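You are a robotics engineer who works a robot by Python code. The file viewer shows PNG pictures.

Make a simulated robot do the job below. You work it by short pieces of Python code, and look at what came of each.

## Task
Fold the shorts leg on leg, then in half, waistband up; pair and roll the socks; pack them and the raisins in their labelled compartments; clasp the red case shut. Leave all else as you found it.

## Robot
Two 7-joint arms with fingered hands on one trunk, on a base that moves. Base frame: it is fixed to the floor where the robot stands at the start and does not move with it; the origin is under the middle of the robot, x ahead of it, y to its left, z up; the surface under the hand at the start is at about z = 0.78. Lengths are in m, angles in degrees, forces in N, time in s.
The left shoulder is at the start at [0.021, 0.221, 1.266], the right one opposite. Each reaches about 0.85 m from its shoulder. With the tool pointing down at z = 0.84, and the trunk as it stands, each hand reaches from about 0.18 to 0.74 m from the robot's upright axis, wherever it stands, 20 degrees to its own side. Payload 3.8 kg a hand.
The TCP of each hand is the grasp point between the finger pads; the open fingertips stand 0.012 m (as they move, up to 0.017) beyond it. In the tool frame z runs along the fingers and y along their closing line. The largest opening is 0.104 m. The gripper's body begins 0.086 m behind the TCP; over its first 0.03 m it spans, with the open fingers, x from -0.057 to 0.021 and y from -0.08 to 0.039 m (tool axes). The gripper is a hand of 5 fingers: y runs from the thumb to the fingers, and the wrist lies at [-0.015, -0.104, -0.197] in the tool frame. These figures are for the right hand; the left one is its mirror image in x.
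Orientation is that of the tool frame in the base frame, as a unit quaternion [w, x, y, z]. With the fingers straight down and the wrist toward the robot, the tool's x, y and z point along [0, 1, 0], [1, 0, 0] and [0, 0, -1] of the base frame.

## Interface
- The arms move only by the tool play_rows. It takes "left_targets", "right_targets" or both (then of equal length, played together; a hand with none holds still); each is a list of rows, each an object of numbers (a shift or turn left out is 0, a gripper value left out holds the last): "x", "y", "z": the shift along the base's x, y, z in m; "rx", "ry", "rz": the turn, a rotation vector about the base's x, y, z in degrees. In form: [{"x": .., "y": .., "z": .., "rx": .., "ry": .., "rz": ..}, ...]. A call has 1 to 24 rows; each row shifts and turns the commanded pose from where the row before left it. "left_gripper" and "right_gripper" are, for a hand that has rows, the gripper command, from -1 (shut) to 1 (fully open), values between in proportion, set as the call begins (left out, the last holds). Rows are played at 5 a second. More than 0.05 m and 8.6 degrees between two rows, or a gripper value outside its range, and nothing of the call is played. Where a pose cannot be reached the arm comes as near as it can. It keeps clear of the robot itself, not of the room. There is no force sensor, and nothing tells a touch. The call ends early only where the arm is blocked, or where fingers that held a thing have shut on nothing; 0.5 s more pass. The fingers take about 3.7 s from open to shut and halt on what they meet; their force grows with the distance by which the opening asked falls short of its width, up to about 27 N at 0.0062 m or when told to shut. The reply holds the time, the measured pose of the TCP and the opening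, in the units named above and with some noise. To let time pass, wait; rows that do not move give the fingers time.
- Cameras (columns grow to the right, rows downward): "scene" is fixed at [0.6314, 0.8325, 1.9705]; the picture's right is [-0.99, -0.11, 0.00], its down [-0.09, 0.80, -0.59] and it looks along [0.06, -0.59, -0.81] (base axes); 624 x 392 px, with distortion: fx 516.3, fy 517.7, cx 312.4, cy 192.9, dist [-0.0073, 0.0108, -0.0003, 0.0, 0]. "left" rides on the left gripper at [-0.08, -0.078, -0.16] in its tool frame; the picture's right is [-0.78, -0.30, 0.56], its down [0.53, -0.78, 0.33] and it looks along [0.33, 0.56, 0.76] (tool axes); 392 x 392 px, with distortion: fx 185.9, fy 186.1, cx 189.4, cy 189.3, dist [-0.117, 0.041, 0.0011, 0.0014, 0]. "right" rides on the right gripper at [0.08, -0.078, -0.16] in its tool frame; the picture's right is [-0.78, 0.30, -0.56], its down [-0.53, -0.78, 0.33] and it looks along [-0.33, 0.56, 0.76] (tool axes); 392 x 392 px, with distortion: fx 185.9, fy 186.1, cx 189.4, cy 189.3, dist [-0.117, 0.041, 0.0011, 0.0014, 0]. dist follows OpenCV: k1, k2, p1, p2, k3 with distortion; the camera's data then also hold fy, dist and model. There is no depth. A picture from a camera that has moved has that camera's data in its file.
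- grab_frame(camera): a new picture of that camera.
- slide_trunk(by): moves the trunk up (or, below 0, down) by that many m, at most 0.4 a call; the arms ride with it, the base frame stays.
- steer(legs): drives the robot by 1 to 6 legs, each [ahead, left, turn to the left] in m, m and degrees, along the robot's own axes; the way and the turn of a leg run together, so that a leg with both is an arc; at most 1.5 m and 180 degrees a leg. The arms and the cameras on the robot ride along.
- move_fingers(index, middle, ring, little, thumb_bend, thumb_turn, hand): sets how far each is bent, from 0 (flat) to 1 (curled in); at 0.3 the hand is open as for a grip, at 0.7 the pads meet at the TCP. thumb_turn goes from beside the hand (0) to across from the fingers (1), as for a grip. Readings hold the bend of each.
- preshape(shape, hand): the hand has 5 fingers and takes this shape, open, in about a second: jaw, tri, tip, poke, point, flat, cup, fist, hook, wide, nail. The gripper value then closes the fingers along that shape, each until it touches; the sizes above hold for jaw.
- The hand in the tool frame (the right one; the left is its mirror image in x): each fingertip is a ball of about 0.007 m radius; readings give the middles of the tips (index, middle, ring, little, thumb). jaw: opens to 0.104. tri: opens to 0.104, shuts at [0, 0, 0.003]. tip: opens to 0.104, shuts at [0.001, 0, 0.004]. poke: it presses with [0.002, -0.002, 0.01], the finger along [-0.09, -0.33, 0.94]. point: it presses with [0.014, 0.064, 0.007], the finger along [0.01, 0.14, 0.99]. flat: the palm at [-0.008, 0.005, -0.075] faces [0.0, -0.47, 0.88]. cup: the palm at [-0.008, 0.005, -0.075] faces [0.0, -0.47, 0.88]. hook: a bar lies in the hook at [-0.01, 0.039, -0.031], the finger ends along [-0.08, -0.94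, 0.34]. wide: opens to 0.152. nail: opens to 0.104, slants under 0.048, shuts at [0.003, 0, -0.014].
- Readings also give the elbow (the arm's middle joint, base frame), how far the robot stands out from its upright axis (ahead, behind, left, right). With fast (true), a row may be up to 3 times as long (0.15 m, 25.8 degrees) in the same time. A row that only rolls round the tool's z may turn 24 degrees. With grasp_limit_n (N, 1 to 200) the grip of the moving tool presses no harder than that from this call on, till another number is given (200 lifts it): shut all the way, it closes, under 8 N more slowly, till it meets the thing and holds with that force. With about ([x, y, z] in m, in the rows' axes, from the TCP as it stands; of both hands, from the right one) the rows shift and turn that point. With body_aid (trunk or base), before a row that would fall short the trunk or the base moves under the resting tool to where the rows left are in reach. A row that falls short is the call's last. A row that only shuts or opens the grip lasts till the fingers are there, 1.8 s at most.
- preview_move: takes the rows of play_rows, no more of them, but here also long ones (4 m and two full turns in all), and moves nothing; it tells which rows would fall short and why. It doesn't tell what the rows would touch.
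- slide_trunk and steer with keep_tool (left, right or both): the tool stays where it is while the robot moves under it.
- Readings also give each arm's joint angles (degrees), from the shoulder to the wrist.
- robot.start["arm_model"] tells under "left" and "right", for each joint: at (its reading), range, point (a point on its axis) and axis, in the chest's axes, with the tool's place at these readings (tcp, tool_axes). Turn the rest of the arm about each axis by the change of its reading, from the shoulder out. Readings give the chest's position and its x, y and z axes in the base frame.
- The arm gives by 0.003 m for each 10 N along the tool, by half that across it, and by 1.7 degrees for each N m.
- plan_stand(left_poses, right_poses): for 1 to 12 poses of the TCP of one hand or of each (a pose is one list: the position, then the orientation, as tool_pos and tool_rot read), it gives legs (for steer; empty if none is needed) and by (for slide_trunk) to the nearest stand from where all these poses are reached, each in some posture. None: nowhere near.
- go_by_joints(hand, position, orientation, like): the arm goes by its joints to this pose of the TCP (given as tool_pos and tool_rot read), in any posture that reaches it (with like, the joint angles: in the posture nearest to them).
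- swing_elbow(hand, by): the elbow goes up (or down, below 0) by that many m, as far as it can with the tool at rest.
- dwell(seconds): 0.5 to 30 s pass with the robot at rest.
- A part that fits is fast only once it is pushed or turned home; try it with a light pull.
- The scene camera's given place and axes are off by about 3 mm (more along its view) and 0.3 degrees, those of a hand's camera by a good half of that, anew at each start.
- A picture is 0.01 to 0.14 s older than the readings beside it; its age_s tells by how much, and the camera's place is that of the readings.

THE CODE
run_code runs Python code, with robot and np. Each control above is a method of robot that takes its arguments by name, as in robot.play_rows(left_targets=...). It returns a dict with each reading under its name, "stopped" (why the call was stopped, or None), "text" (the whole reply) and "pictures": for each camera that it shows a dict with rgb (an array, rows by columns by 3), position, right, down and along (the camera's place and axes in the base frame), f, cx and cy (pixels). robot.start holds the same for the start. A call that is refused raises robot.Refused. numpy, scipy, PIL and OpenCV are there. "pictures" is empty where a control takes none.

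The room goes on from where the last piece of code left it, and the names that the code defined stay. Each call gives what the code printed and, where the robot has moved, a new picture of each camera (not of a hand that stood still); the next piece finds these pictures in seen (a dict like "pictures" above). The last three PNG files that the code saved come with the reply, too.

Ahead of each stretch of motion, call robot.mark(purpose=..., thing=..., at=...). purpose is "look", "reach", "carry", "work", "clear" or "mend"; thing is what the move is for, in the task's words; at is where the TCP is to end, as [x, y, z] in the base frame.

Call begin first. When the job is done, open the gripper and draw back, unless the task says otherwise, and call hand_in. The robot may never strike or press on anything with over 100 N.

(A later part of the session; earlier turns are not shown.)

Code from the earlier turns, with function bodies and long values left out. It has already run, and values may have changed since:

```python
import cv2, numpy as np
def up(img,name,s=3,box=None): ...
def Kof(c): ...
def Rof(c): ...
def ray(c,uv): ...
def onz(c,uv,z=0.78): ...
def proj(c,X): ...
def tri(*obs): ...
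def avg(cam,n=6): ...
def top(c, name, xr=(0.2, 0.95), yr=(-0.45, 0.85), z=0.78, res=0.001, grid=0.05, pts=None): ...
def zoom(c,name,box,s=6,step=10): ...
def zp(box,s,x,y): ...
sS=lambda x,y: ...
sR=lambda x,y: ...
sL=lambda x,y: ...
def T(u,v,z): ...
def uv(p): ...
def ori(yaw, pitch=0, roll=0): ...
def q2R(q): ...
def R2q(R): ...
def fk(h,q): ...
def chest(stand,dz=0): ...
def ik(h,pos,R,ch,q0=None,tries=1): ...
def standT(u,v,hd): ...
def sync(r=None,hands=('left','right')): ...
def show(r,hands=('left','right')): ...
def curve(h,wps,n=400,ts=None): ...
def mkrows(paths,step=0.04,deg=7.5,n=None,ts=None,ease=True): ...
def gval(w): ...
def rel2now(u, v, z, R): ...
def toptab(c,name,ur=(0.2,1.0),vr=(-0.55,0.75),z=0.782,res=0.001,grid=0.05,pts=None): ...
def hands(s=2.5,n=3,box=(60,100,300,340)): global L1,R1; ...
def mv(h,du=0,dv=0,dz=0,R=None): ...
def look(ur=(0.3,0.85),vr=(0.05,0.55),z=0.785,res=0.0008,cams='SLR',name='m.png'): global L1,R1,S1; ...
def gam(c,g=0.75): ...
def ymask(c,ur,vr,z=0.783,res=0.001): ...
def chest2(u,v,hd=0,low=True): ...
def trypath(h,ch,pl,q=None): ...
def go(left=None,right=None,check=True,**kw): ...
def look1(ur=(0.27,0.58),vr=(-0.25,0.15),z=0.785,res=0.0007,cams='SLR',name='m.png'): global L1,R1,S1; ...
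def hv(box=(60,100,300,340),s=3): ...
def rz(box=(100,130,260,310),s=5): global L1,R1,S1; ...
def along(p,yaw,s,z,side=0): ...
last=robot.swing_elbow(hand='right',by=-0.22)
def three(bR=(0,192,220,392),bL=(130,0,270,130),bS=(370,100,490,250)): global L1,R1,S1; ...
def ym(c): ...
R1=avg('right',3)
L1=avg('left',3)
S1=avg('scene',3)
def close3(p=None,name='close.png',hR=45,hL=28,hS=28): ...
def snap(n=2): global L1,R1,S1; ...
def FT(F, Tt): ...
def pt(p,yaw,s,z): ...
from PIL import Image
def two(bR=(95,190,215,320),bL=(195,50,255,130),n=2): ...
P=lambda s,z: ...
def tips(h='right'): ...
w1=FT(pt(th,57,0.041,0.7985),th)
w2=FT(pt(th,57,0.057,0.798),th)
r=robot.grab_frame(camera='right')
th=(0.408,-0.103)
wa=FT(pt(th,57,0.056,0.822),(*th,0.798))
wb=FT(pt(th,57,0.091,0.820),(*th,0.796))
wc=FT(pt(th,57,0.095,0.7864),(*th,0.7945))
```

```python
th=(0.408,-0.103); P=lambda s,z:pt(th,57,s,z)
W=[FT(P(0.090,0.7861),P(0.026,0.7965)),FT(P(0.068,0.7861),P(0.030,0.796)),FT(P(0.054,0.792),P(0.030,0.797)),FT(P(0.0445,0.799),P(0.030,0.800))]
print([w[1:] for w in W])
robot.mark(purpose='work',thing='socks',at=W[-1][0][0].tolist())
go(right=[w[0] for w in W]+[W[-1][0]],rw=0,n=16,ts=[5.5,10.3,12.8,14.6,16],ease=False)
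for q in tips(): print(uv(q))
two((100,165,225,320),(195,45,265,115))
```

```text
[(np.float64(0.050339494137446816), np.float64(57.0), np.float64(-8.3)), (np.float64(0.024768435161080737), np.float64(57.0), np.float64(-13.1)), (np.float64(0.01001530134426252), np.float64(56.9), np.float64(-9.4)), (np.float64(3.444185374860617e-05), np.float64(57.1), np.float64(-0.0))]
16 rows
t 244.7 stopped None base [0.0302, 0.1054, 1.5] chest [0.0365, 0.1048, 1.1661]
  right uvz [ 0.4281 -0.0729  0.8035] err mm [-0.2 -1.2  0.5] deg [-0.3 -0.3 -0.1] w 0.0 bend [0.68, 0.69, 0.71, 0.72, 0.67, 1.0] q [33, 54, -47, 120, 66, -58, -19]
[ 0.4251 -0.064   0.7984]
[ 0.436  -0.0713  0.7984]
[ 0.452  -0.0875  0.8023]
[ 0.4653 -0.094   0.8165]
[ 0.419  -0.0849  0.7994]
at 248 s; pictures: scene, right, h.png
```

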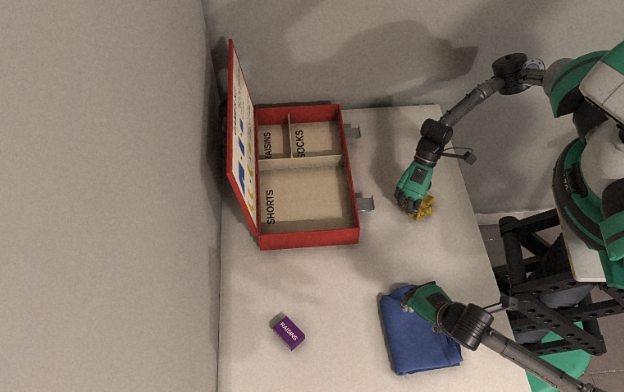

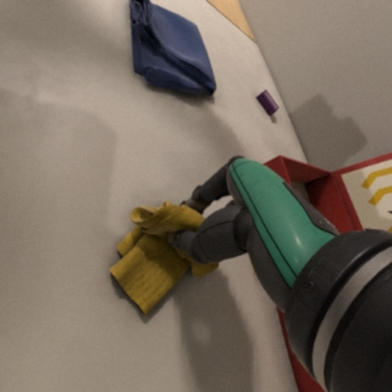

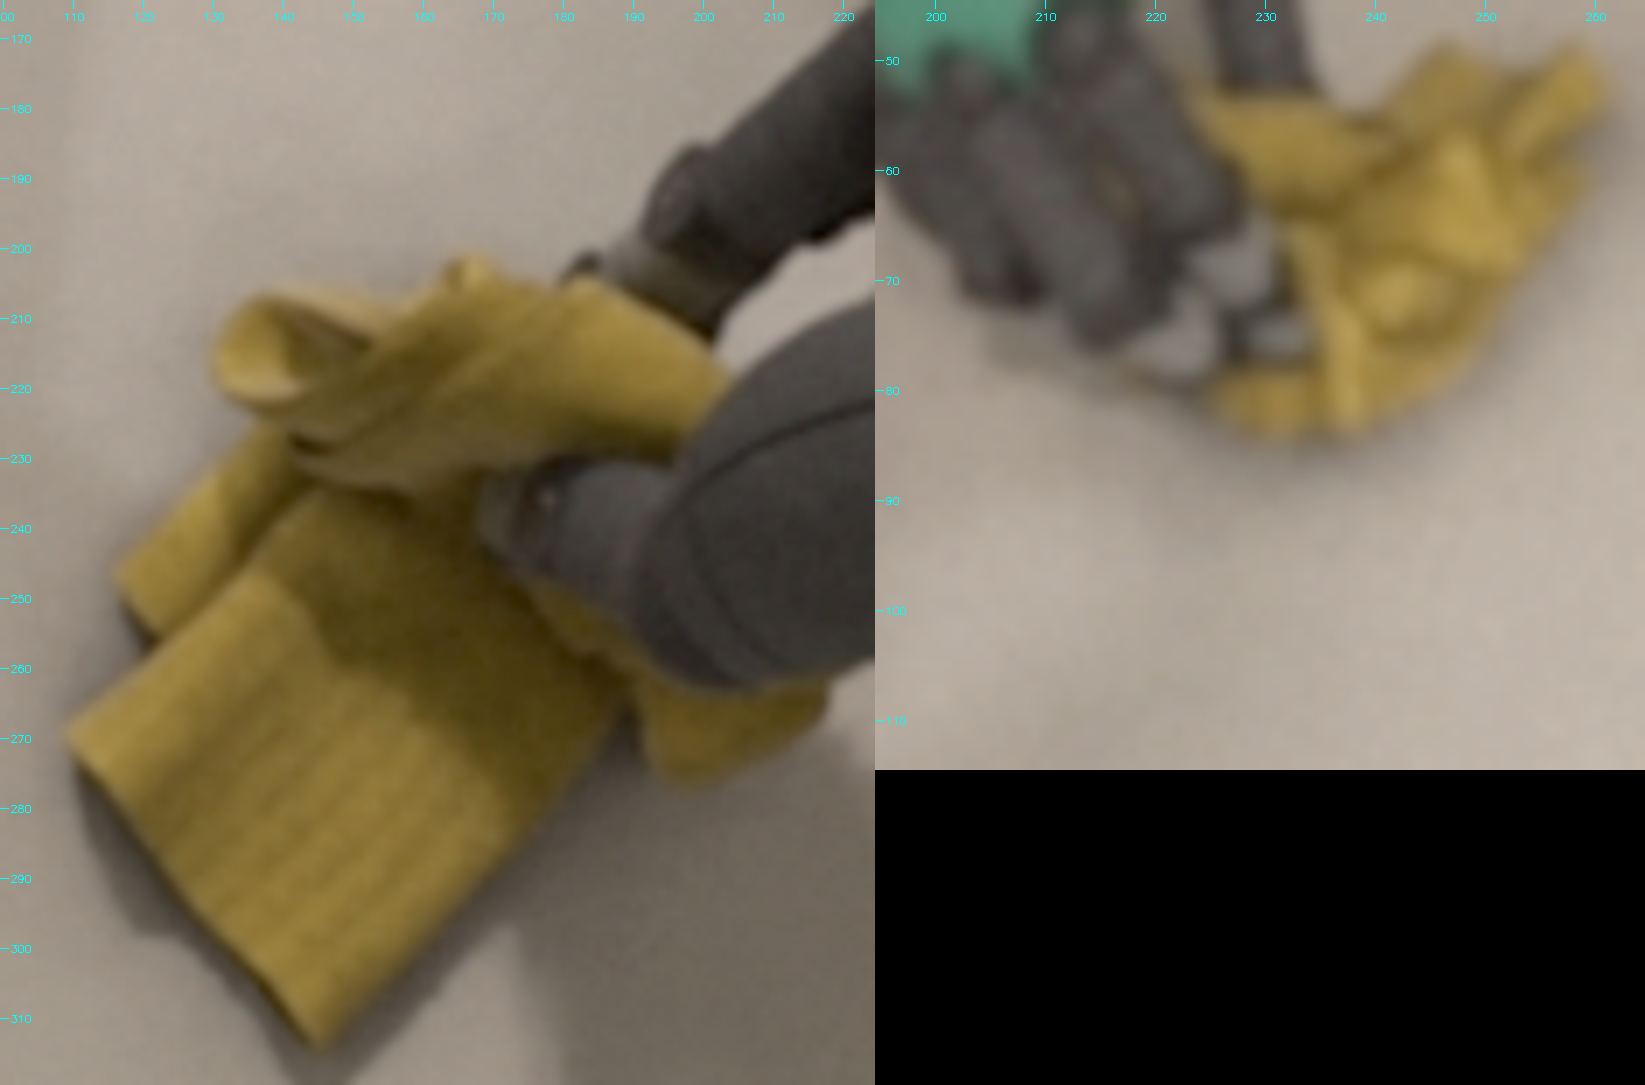

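```python
for nm,a in (('A cuff near',(109,269)),('A cuff far',(145,314)),('B cuff near',(116,247))):
    print(nm,[uv(onz(R1,a,z)).round(3).tolist() for z in (0.780,0.788)])
robot.mark(purpose='work',thing='socks',at=T(0.409,-0.097,0.808).tolist())
go(right=[(T(0.420,-0.083,0.817),ori(54,28)),(T(0.409,-0.097,0.809),ori(50,50))],n=8)
two((100,165,225,300),(200,35,275,105))
toptab(gam(S1),'m.png',(0.3,0.54),(-0.22,0.04),0.79,0.0004,0.02)
```

```text
A cuff near [[0.354, -0.104, 0.78], [0.353, -0.103, 0.788]]
A cuff far [[0.382, -0.149, 0.78], [0.38, -0.146, 0.788]]
B cuff near [[0.362, -0.085, 0.78], [0.36, -0.086, 0.788]]
8 rows
t 251.7 stopped None base [0.0302, 0.1054, 1.5] chest [0.0363, 0.1047, 1.1663]
  right uvz [ 0.4088 -0.0985  0.8095] err mm [-0.2 -1.5  0.5] deg [ 0.1 -0.3 -0.4] w 0.0 bend [0.66, 0.67, 0.71, 0.72, 0.67, 1.0] q [-16, 44, -8, 110, 137, -40, -107]
at 255 s; pictures: scene, right, h.png, m.png
```

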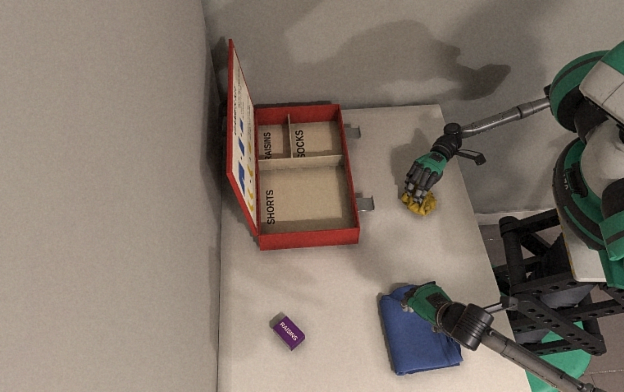

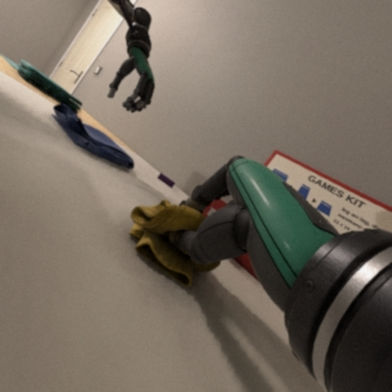

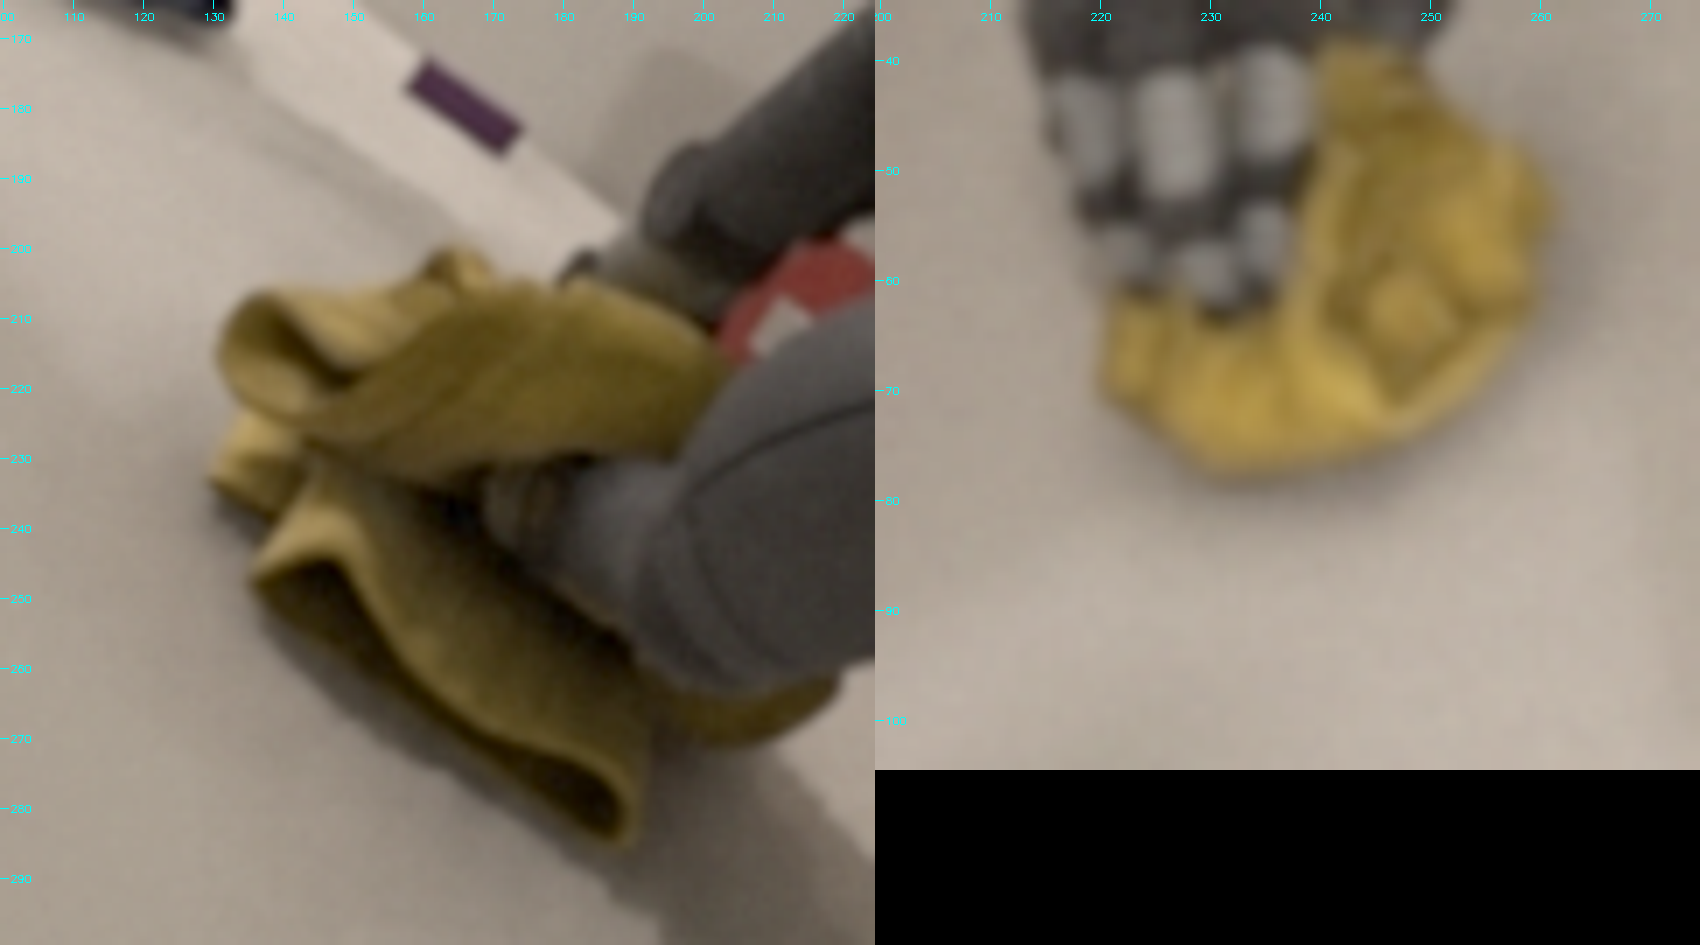

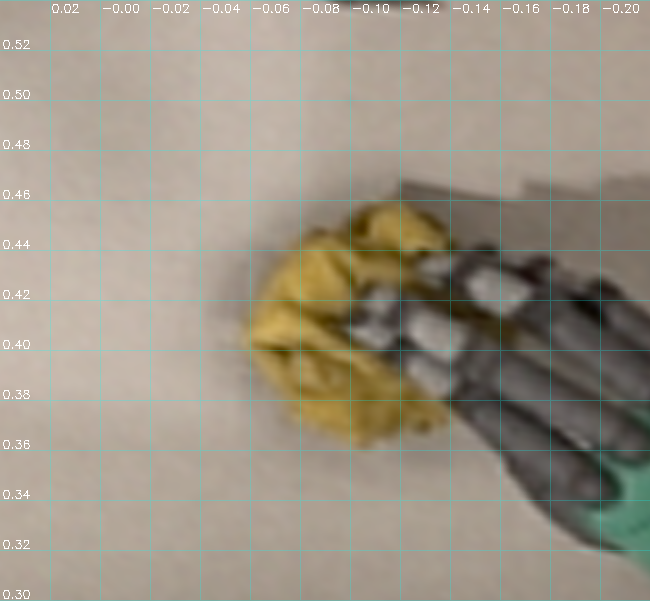

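```python
for q in tips(): print(uv(q))
def fw(F,h,zt,yw=50): return FT(F,pt(F,yw,-h,zt))
W=[fw((0.412,-0.094,0.8115),0.0245,0.797),fw((0.409,-0.098,0.808),0.0413,0.797),fw((0.407,-0.100,0.803),0.0644,0.799)]
print([w[1:] for w in W])
robot.mark(purpose='clear',thing='socks',at=(W[-1][0][0]+[0,0,0.04]).tolist())
go(right=[w[0] for w in W]+[W[-1][0]],rw=0.05,n=10,ts=[2.5,5,9,10],ease=False)
for q in tips(): print(uv(q))
two((100,165,225,320),(200,35,275,105),n=1)
```

```text
[ 0.4096 -0.088   0.8122]
[ 0.4189 -0.0943  0.8118]
[ 0.4312 -0.1154  0.8093]
[ 0.4361 -0.1324  0.8198]
[ 0.4047 -0.1034  0.7962]
[(np.float64(0.013969281690973485), np.float64(50.1), np.float64(33.0)), (np.float64(0.028239794103387977), np.float64(50.0), np.float64(16.3)), (np.float64(0.050024104023225296), np.float64(50.0), np.float64(4.4))]
10 rows
t 258.8 stopped None base [0.0302, 0.1054, 1.6] chest [0.0367, 0.1046, 1.165]
  right uvz [ 0.3856 -0.1252  0.8054] err mm [-0.5 -0.3  0.9] deg [ 0.  -0.2  0. ] w 0.0295 bend [0.59, 0.59, 0.62, 0.62, 0.58, 1.0] q [24, 75, -45, 128, 72, -38, -17]
[ 0.3948 -0.1047  0.803 ]
[ 0.4078 -0.1153  0.8035]
[ 0.4176 -0.1281  0.8058]
[ 0.4298 -0.1382  0.8185]
[ 0.3733 -0.1407  0.8022]
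at 259 s; pictures: scene, right, h.png
```

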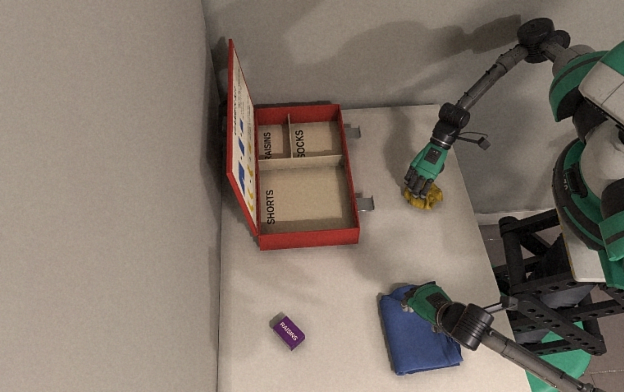

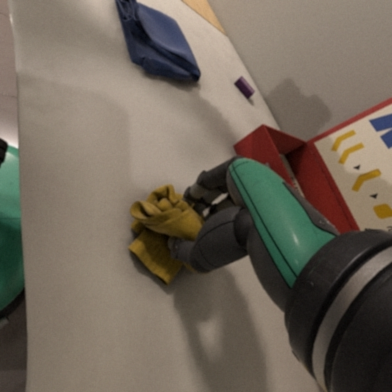

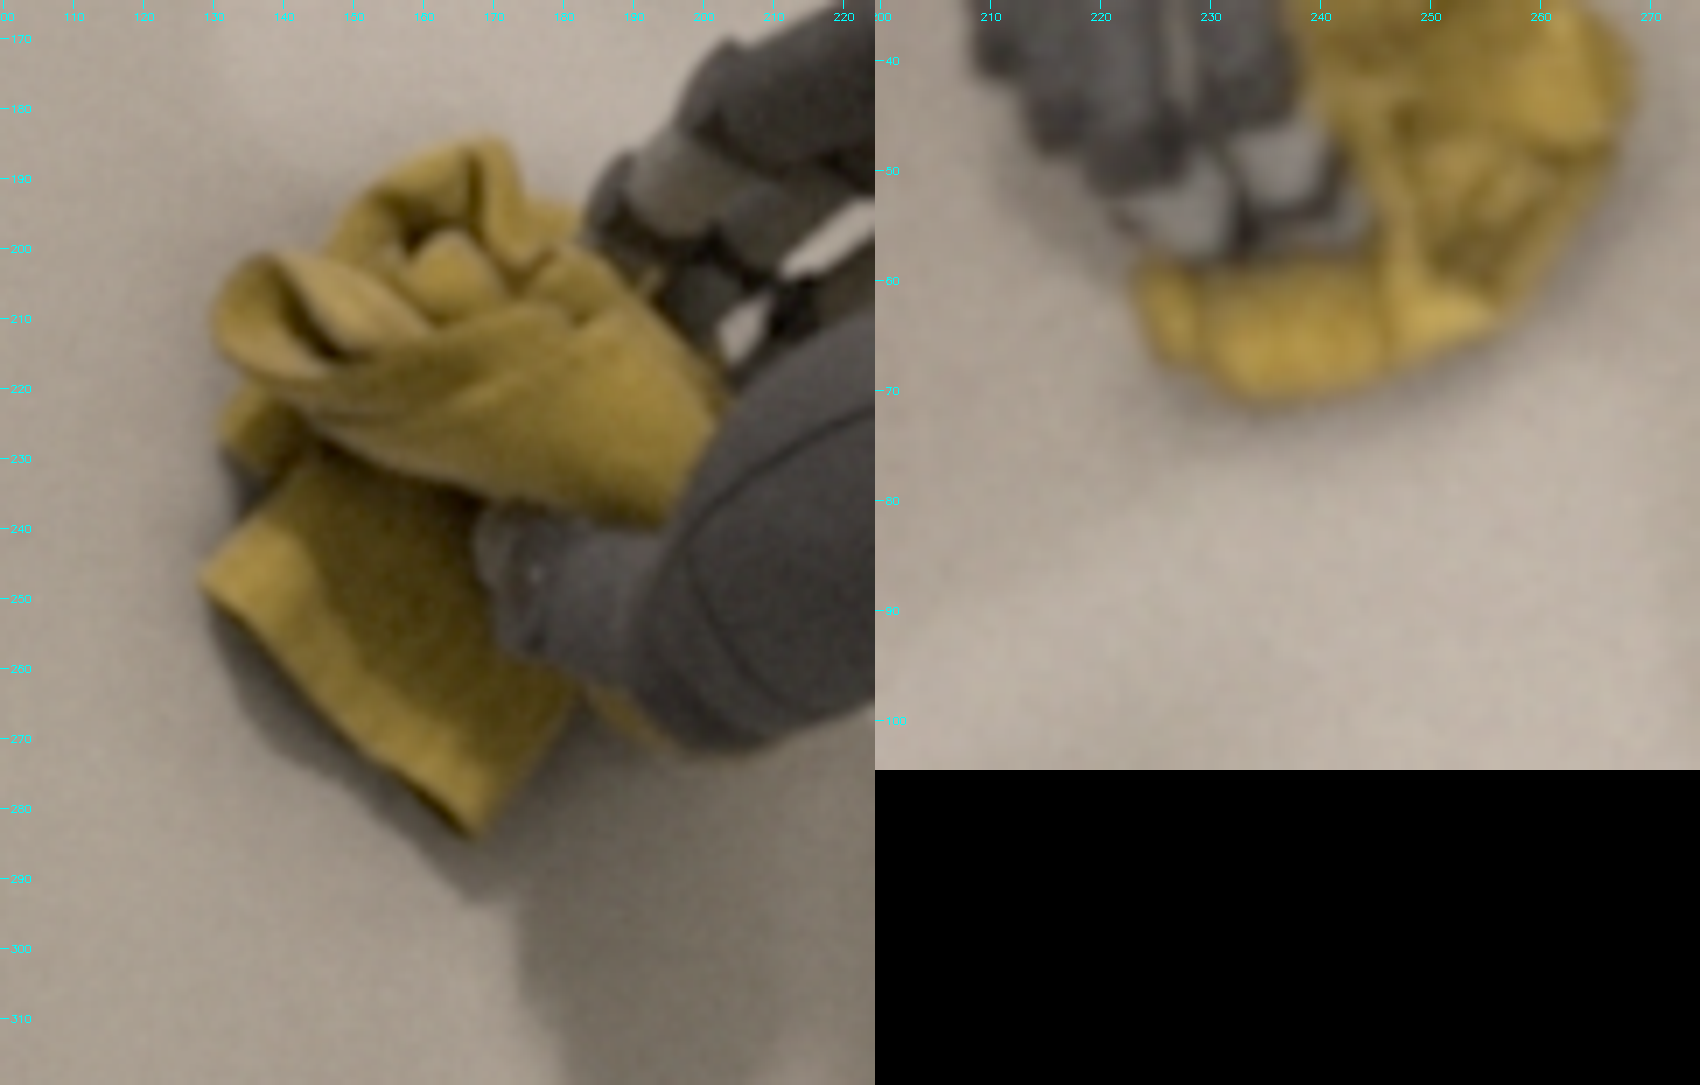

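```python
print(uv(np.array(last['right_elbow'])), last['text'][:600])
two((100,165,225,320),(200,15,285,95),n=2)
toptab(gam(S1),'m.png',(0.3,0.54),(-0.22,0.04),0.79,0.0004,0.02)
import inspect
```

```text
[ 0.0588 -0.4098  1.075 ] time_s: 258.8
left_tool_pos: [0.4286, 0.3644, 0.9103]
left_tool_rot: [0.002, 0.968, 0.25, 0.001]
left_width: 0.0425
left_shape: jaw
left_bend: [0.54, 0.54, 0.54, 0.54, 0.54, 1.0]
left_fingertips: [[-0.0064, 0.0286, 0.0039], [0.0116, 0.0278, 0.004], [0.0268, 0.0297, 0.0001], [0.0423, 0.0302, -0.0127], [-0.0009, -0.0286, 0.0028]]
left_joint angles: [74.5, 87.9, -76.3, 122.4, 105.7, -50.9, -36.5]
left_elbow: [0.103, 0.6181, 1.151]
right_tool_pos: [0.4024, -0.0493, 0.8054]
right_tool_rot: [0.011, 0.25, 0.967, 0.038]
right_width: 0.0295
right_shape: jaw
right_bend: [0.59, 0.59, 0.62, 0.62, 0.58, 1.
at 259 s; pictures: h.png, m.png
```

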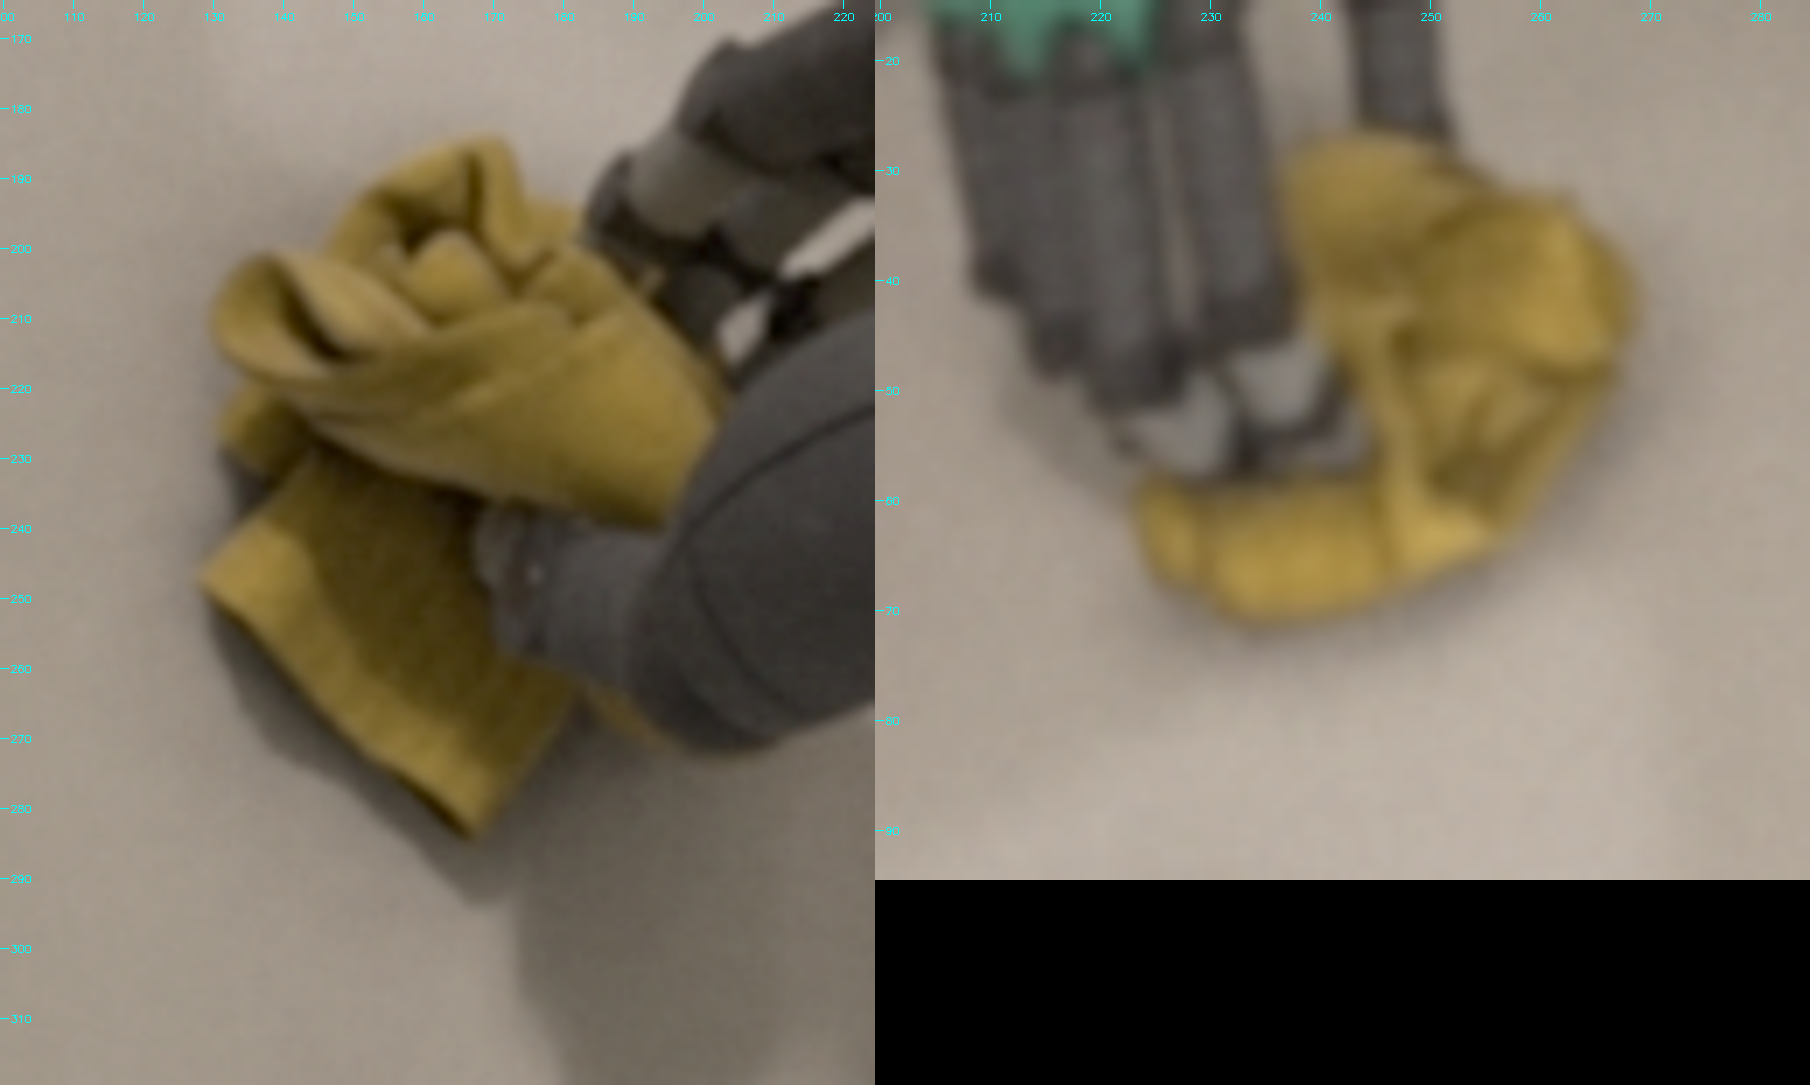

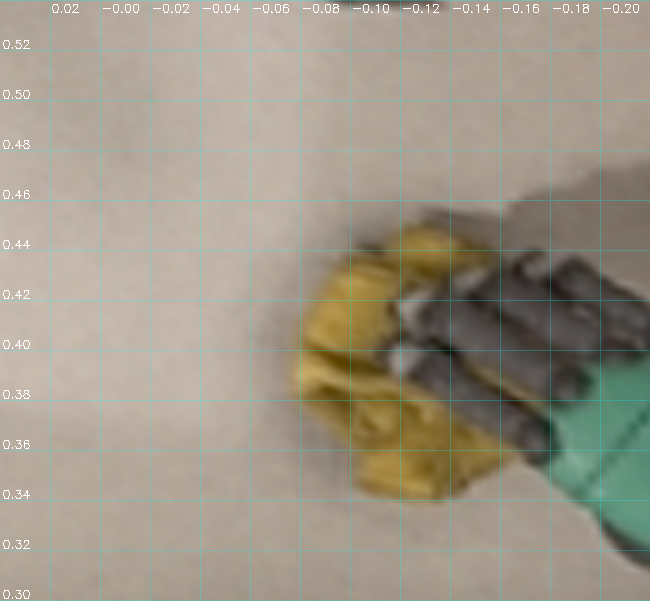

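```python
last=robot.move_fingers(thumb_bend=0.3,hand='right'); show(last,['right'])
for q in tips(): print(uv(q))
two((100,165,225,320),(200,15,285,95),n=1)
```

```text
t 260.0 stopped None base [0.0302, 0.1054, 1.5] chest [0.0367, 0.1047, 1.165]
  right uvz [ 0.3856 -0.1253  0.8052] err mm [-0.5 -0.4  0.7] deg [ 0.  -0.2  0.2] w 0.065 bend [0.6, 0.6, 0.64, 0.64, 0.33, 1.0] q [24, 75, -45, 128, 72, -38, -17]
[ 0.3947 -0.1048  0.8028]
[ 0.4074 -0.1163  0.8035]
[ 0.4159 -0.1306  0.806 ]
[ 0.4292 -0.1392  0.8191]
[ 0.3522 -0.1733  0.8   ]
at 260 s; pictures: scene, right, h.png
```

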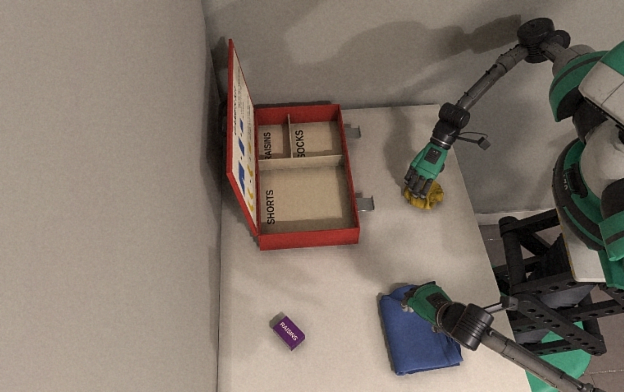

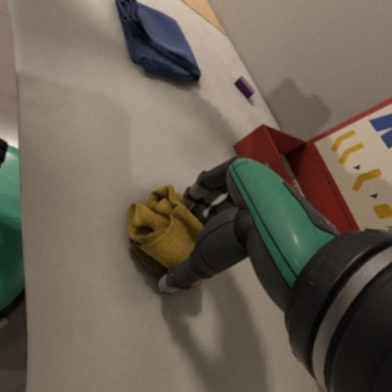

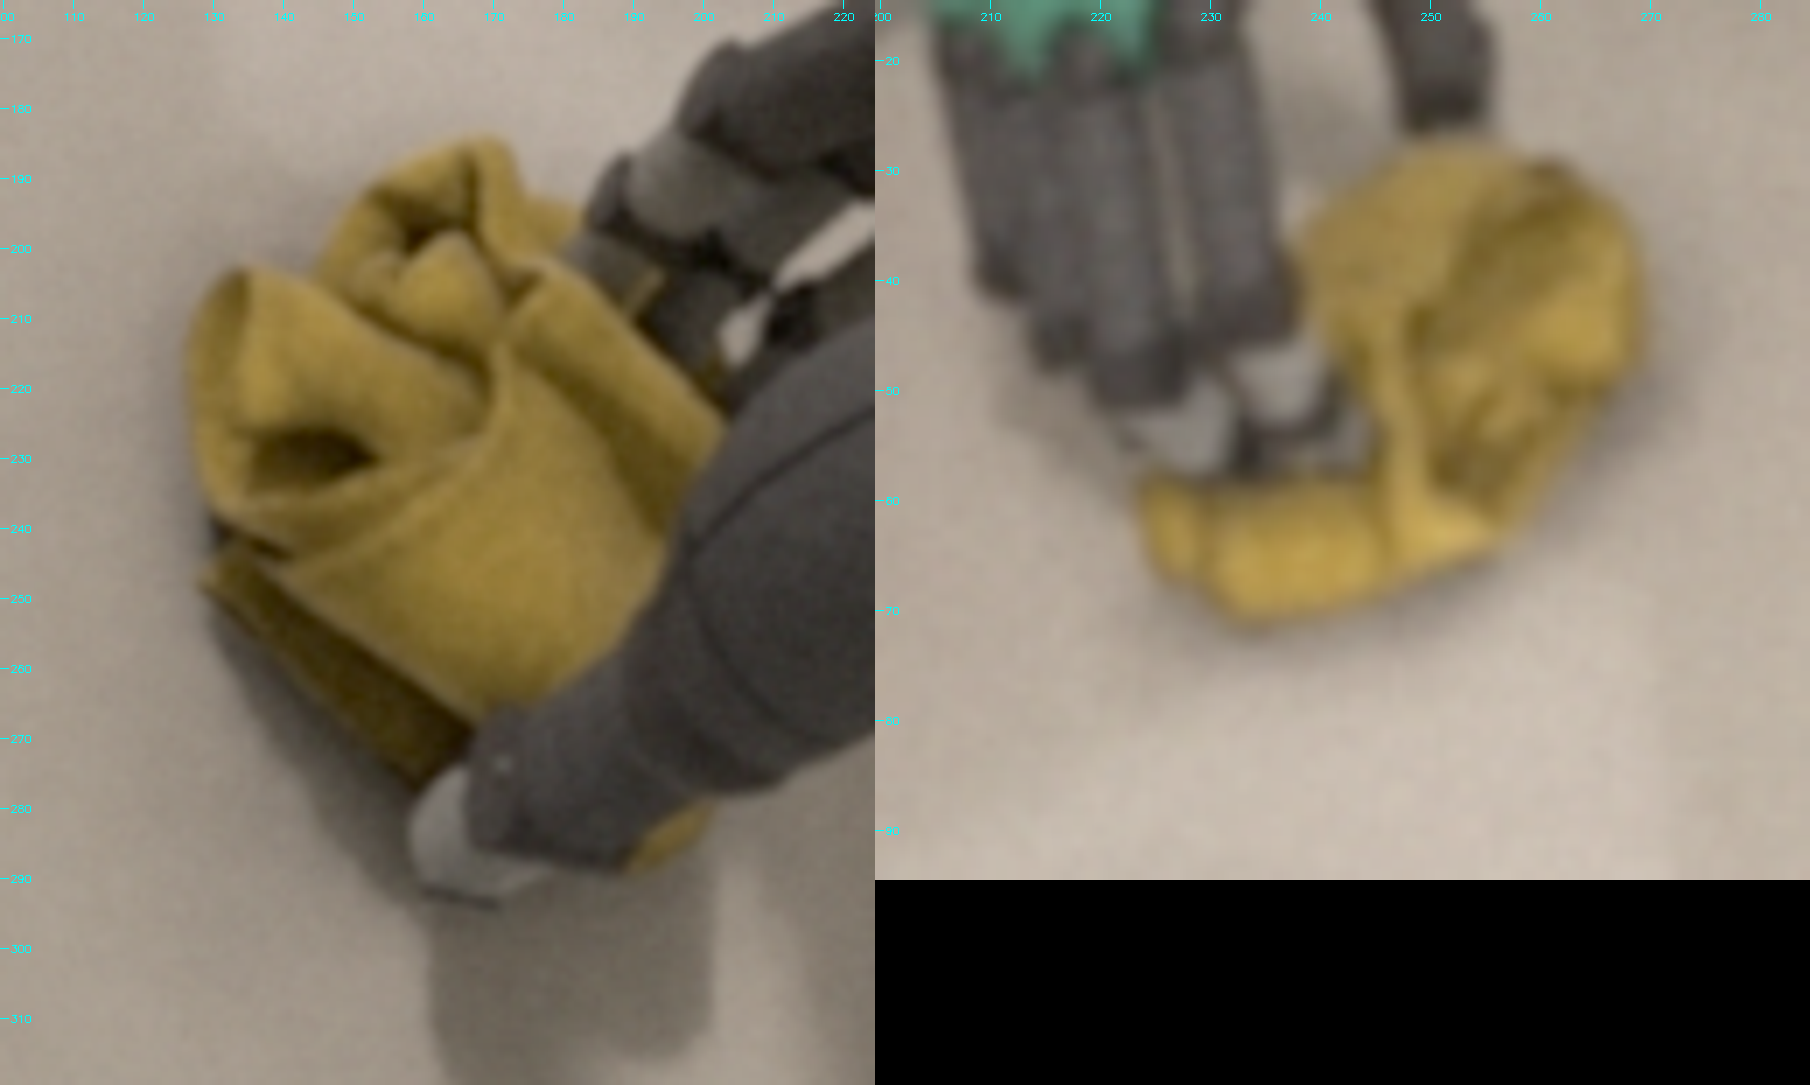

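```python
snap(3)
for q in tips(): print(uv(q),proj(R1,q).round(1),proj(L1,q).round(1))
for nm,a in (('pleat near',(176,202)),('pleat mid',(192,214)),('pleat foot',(171,213)),('foot mid',(194,240)),('ridge near',(142,246)),('ridge mid',(166,267)),('A cuff near',(128,247)),('rear top',(168,184)),('toe lump',(164,199))):
    print(nm,[ (uv(onz(R1,a,z)).round(3).tolist(),(proj(L1,onz(R1,a,z))[0]-[5.5,0]).round(0).tolist()) for z in (0.78,0.80,0.81,0.82)])
a=zoom(gam(R1,0.7),None,(115,175,215,300),8,5)
b=zoom(gam(L1,0.7),None,(215,15,275,80),15,5)
H=max(a.shape[0],b.shape[0])
Image.fromarray(np.hstack([np.pad(i,((0,H-i.shape[0]),(0,0),(0,0))) for i in (a,b)])).save('h.png')
toptab(gam(R1),'m.png',(0.31,0.47),(-0.2,-0.04),0.805,0.0002,0.01)
```

```text
[ 0.3947 -0.1048  0.8028] [[185.3 204.8]] [[246.4  56. ]]
[ 0.4074 -0.1163  0.8035] [[197.3 212.7]] [[240.   56.2]]
[ 0.4159 -0.1306  0.806 ] [[208.1 222.8]] [[235.1  54.1]]
[ 0.4292 -0.1392  0.8191] [[226.4 224.8]] [[227.1  50.6]]
[ 0.3522 -0.1733  0.8   ] [[170.  283.3]] [[258.6  30.6]]
pleat near [([0.401, -0.094, 0.78], [243.0, 68.0]), ([0.386, -0.099, 0.8], [246.0, 56.0]), ([0.378, -0.102, 0.81], [247.0, 49.0]), ([0.371, -0.105, 0.82], [249.0, 42.0])]
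pleat mid [([0.419, -0.112, 0.78], [234.0, 68.0]), ([0.402, -0.116, 0.8], [237.0, 56.0]), ([0.394, -0.118, 0.81], [239.0, 50.0]), ([0.385, -0.119, 0.82], [241.0, 43.0])]
pleat foot [([0.389, -0.106, 0.78], [246.0, 63.0]), ([0.375, -0.11, 0.8], [249.0, 51.0]), ([0.368, -0.112, 0.81], [251.0, 44.0]), ([0.362, -0.114, 0.82], [252.0, 38.0])]
foot mid [([0.41, -0.144, 0.78], [235.0, 59.0]), ([0.394, -0.144, 0.8], [238.0, 48.0]), ([0.386, -0.144, 0.81], [240.0, 42.0]), ([0.378, -0.144, 0.82], [242.0, 36.0])]
ridge near [([0.344, -0.134, 0.78], [263.0, 45.0]), ([0.336, -0.135, 0.8], [265.0, 34.0]), ([0.331, -0.135, 0.81], [266.0, 28.0]), ([0.327, -0.136, 0.82], [267.0, 22.0])]
ridge mid [([0.364, -0.161, 0.78], [252.0, 44.0]), ([0.353, -0.159, 0.8], [254.0, 34.0]), ([0.347, -0.158, 0.81], [256.0, 28.0]), ([0.342, -0.157, 0.82], [257.0, 22.0])]
A cuff near [([0.33, -0.131, 0.78], [269.0, 42.0]), ([0.323, -0.132, 0.8], [271.0, 31.0]), ([0.32, -0.133, 0.81], [272.0, 25.0]), ([0.316, -0.134, 0.82], [273.0, 19.0])]
rear top [([0.397, -0.069, 0.78], [246.0, 74.0]), ([0.382, -0.078, 0.8], [249.0, 61.0]), ([0.375, -0.082, 0.81], [251.0, 54.0]), ([0.368, -0.086, 0.82], [253.0, 46.0])]
toe lump [([0.385, -0.088, 0.78], [250.0, 66.0]), ([0.372, -0.094, 0.8], [252.0, 54.0]), ([0.365, -0.097, 0.81], [254.0, 47.0]), ([0.358, -0.1, 0.82], [255.0, 40.0])]
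at 260 s; pictures: h.png, m.png
```

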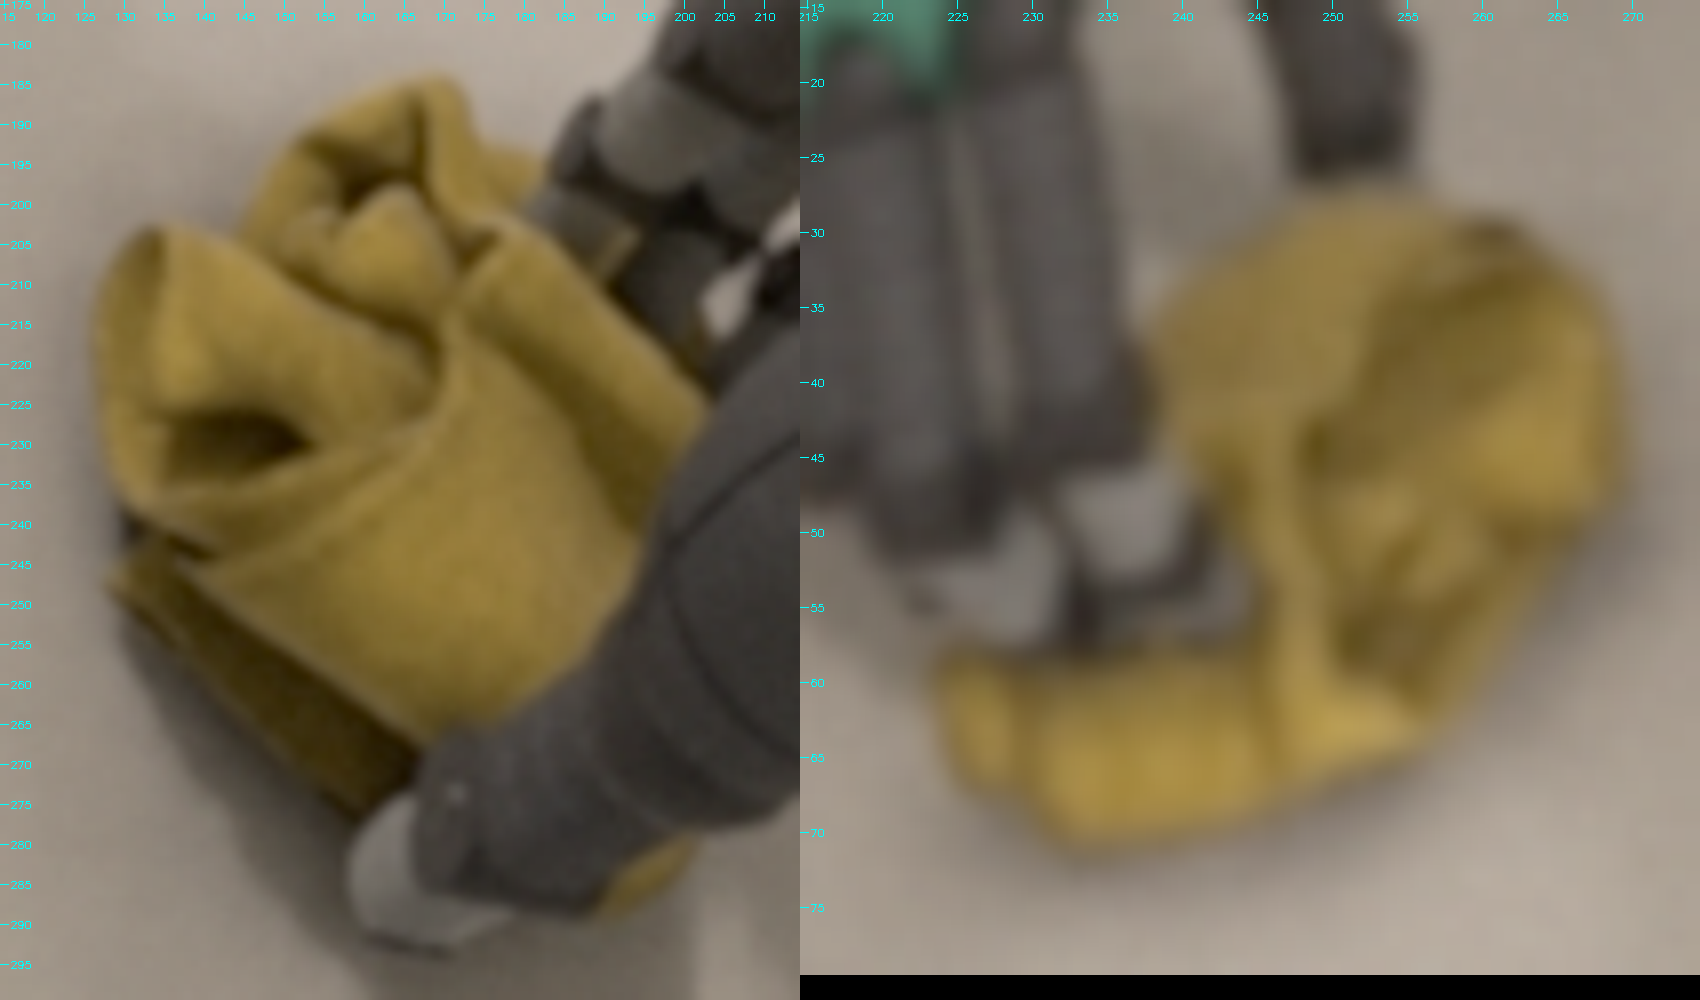

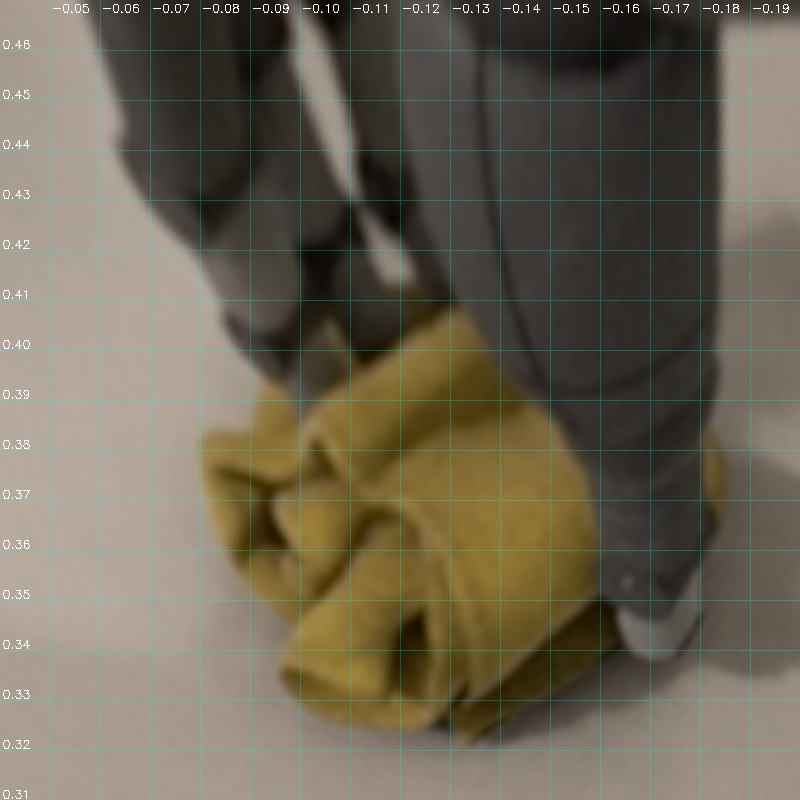

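```python
F=(0.402,-0.1105,0.8035)
def byF(F,yaw,pitch,y=0.0212):
    R=ori(yaw,pitch); return (T(*F)-R.apply([-0.0025,y,0.004]),R)
robot.mark(purpose='work',thing='socks',at=T(0.392,-0.12,0.805).tolist())
go(right=[byF(F,45,-19)],n=3,quiet=True)
go(right=[byF(F,43,-19),byF(F,42,-3)],rw=0.028,n=8,ts=[4.5,8],ease=False)
for q in tips(): print(uv(q))
two((100,165,225,320),(200,15,285,95),n=1)
```

```text
8 rows
t 263.2 stopped None base [0.0302, 0.1054, 1.6] chest [0.0364, 0.1046, 1.165]
  right uvz [ 0.3839 -0.1233  0.8094] err mm [-0.8 -0.7  0.8] deg [-0.3 -0.4  0.3] w 0.0088 bend [0.7, 0.7, 0.71, 0.71, 0.63, 1.0] q [26, 70, -45, 131, 58, -51, 2]
[ 0.3858 -0.1153  0.8058]
[ 0.3957 -0.1277  0.805 ]
[ 0.4044 -0.1415  0.8093]
[ 0.4171 -0.1502  0.8212]
[ 0.374  -0.1328  0.8078]
at 263 s; pictures: scene, right, h.png
```

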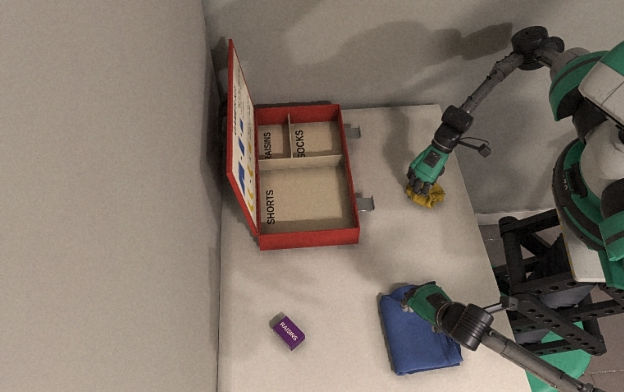

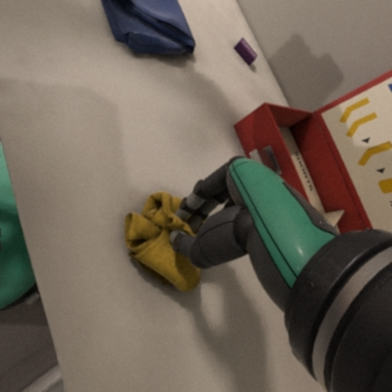

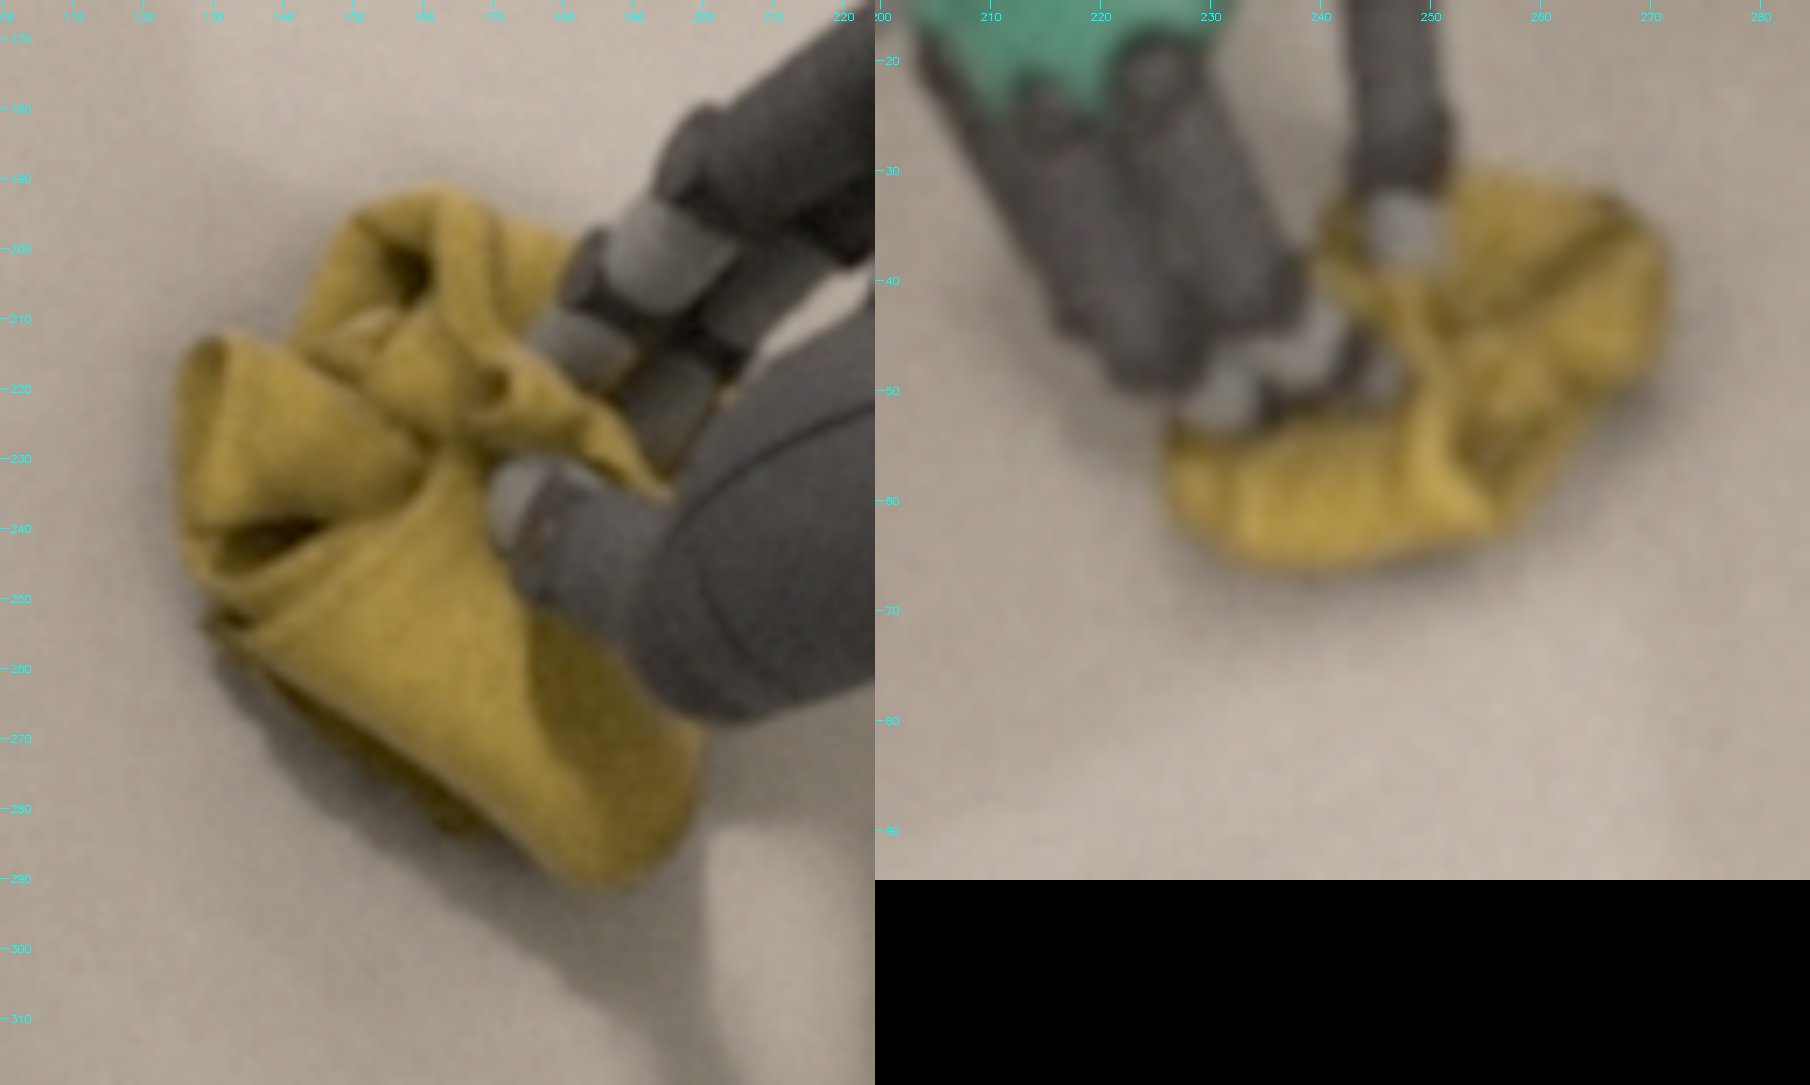

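```python
go(right=[(T(0.384,-0.123,0.8085),ori(42,0)),(T(0.384,-0.123,0.8005),ori(42,0))],rw=0.026,n=6,ts=[3.5,6],ease=False)
for q in tips(): print(uv(q))
two((100,165,225,320),(200,15,285,95),n=1)
```

```text
6 rows
t 264.9 stopped None base [0.0302, 0.1054, 1.5] chest [0.0365, 0.1047, 1.165]
  right uvz [ 0.3841 -0.1236  0.802 ] err mm [ 0.1 -0.6  1.5] deg [-0.3 -0.1  0.2] w 0.025 bend [0.6, 0.6, 0.6, 0.6, 0.6, 1.0] q [24, 72, -45, 131, 58, -45, 1]
[ 0.3952 -0.1052  0.7983]
[ 0.4063 -0.118   0.7983]
[ 0.4181 -0.1291  0.8025]
[ 0.4307 -0.1398  0.8145]
[ 0.369  -0.1373  0.799 ]
at 265 s; pictures: scene, right, h.png
```

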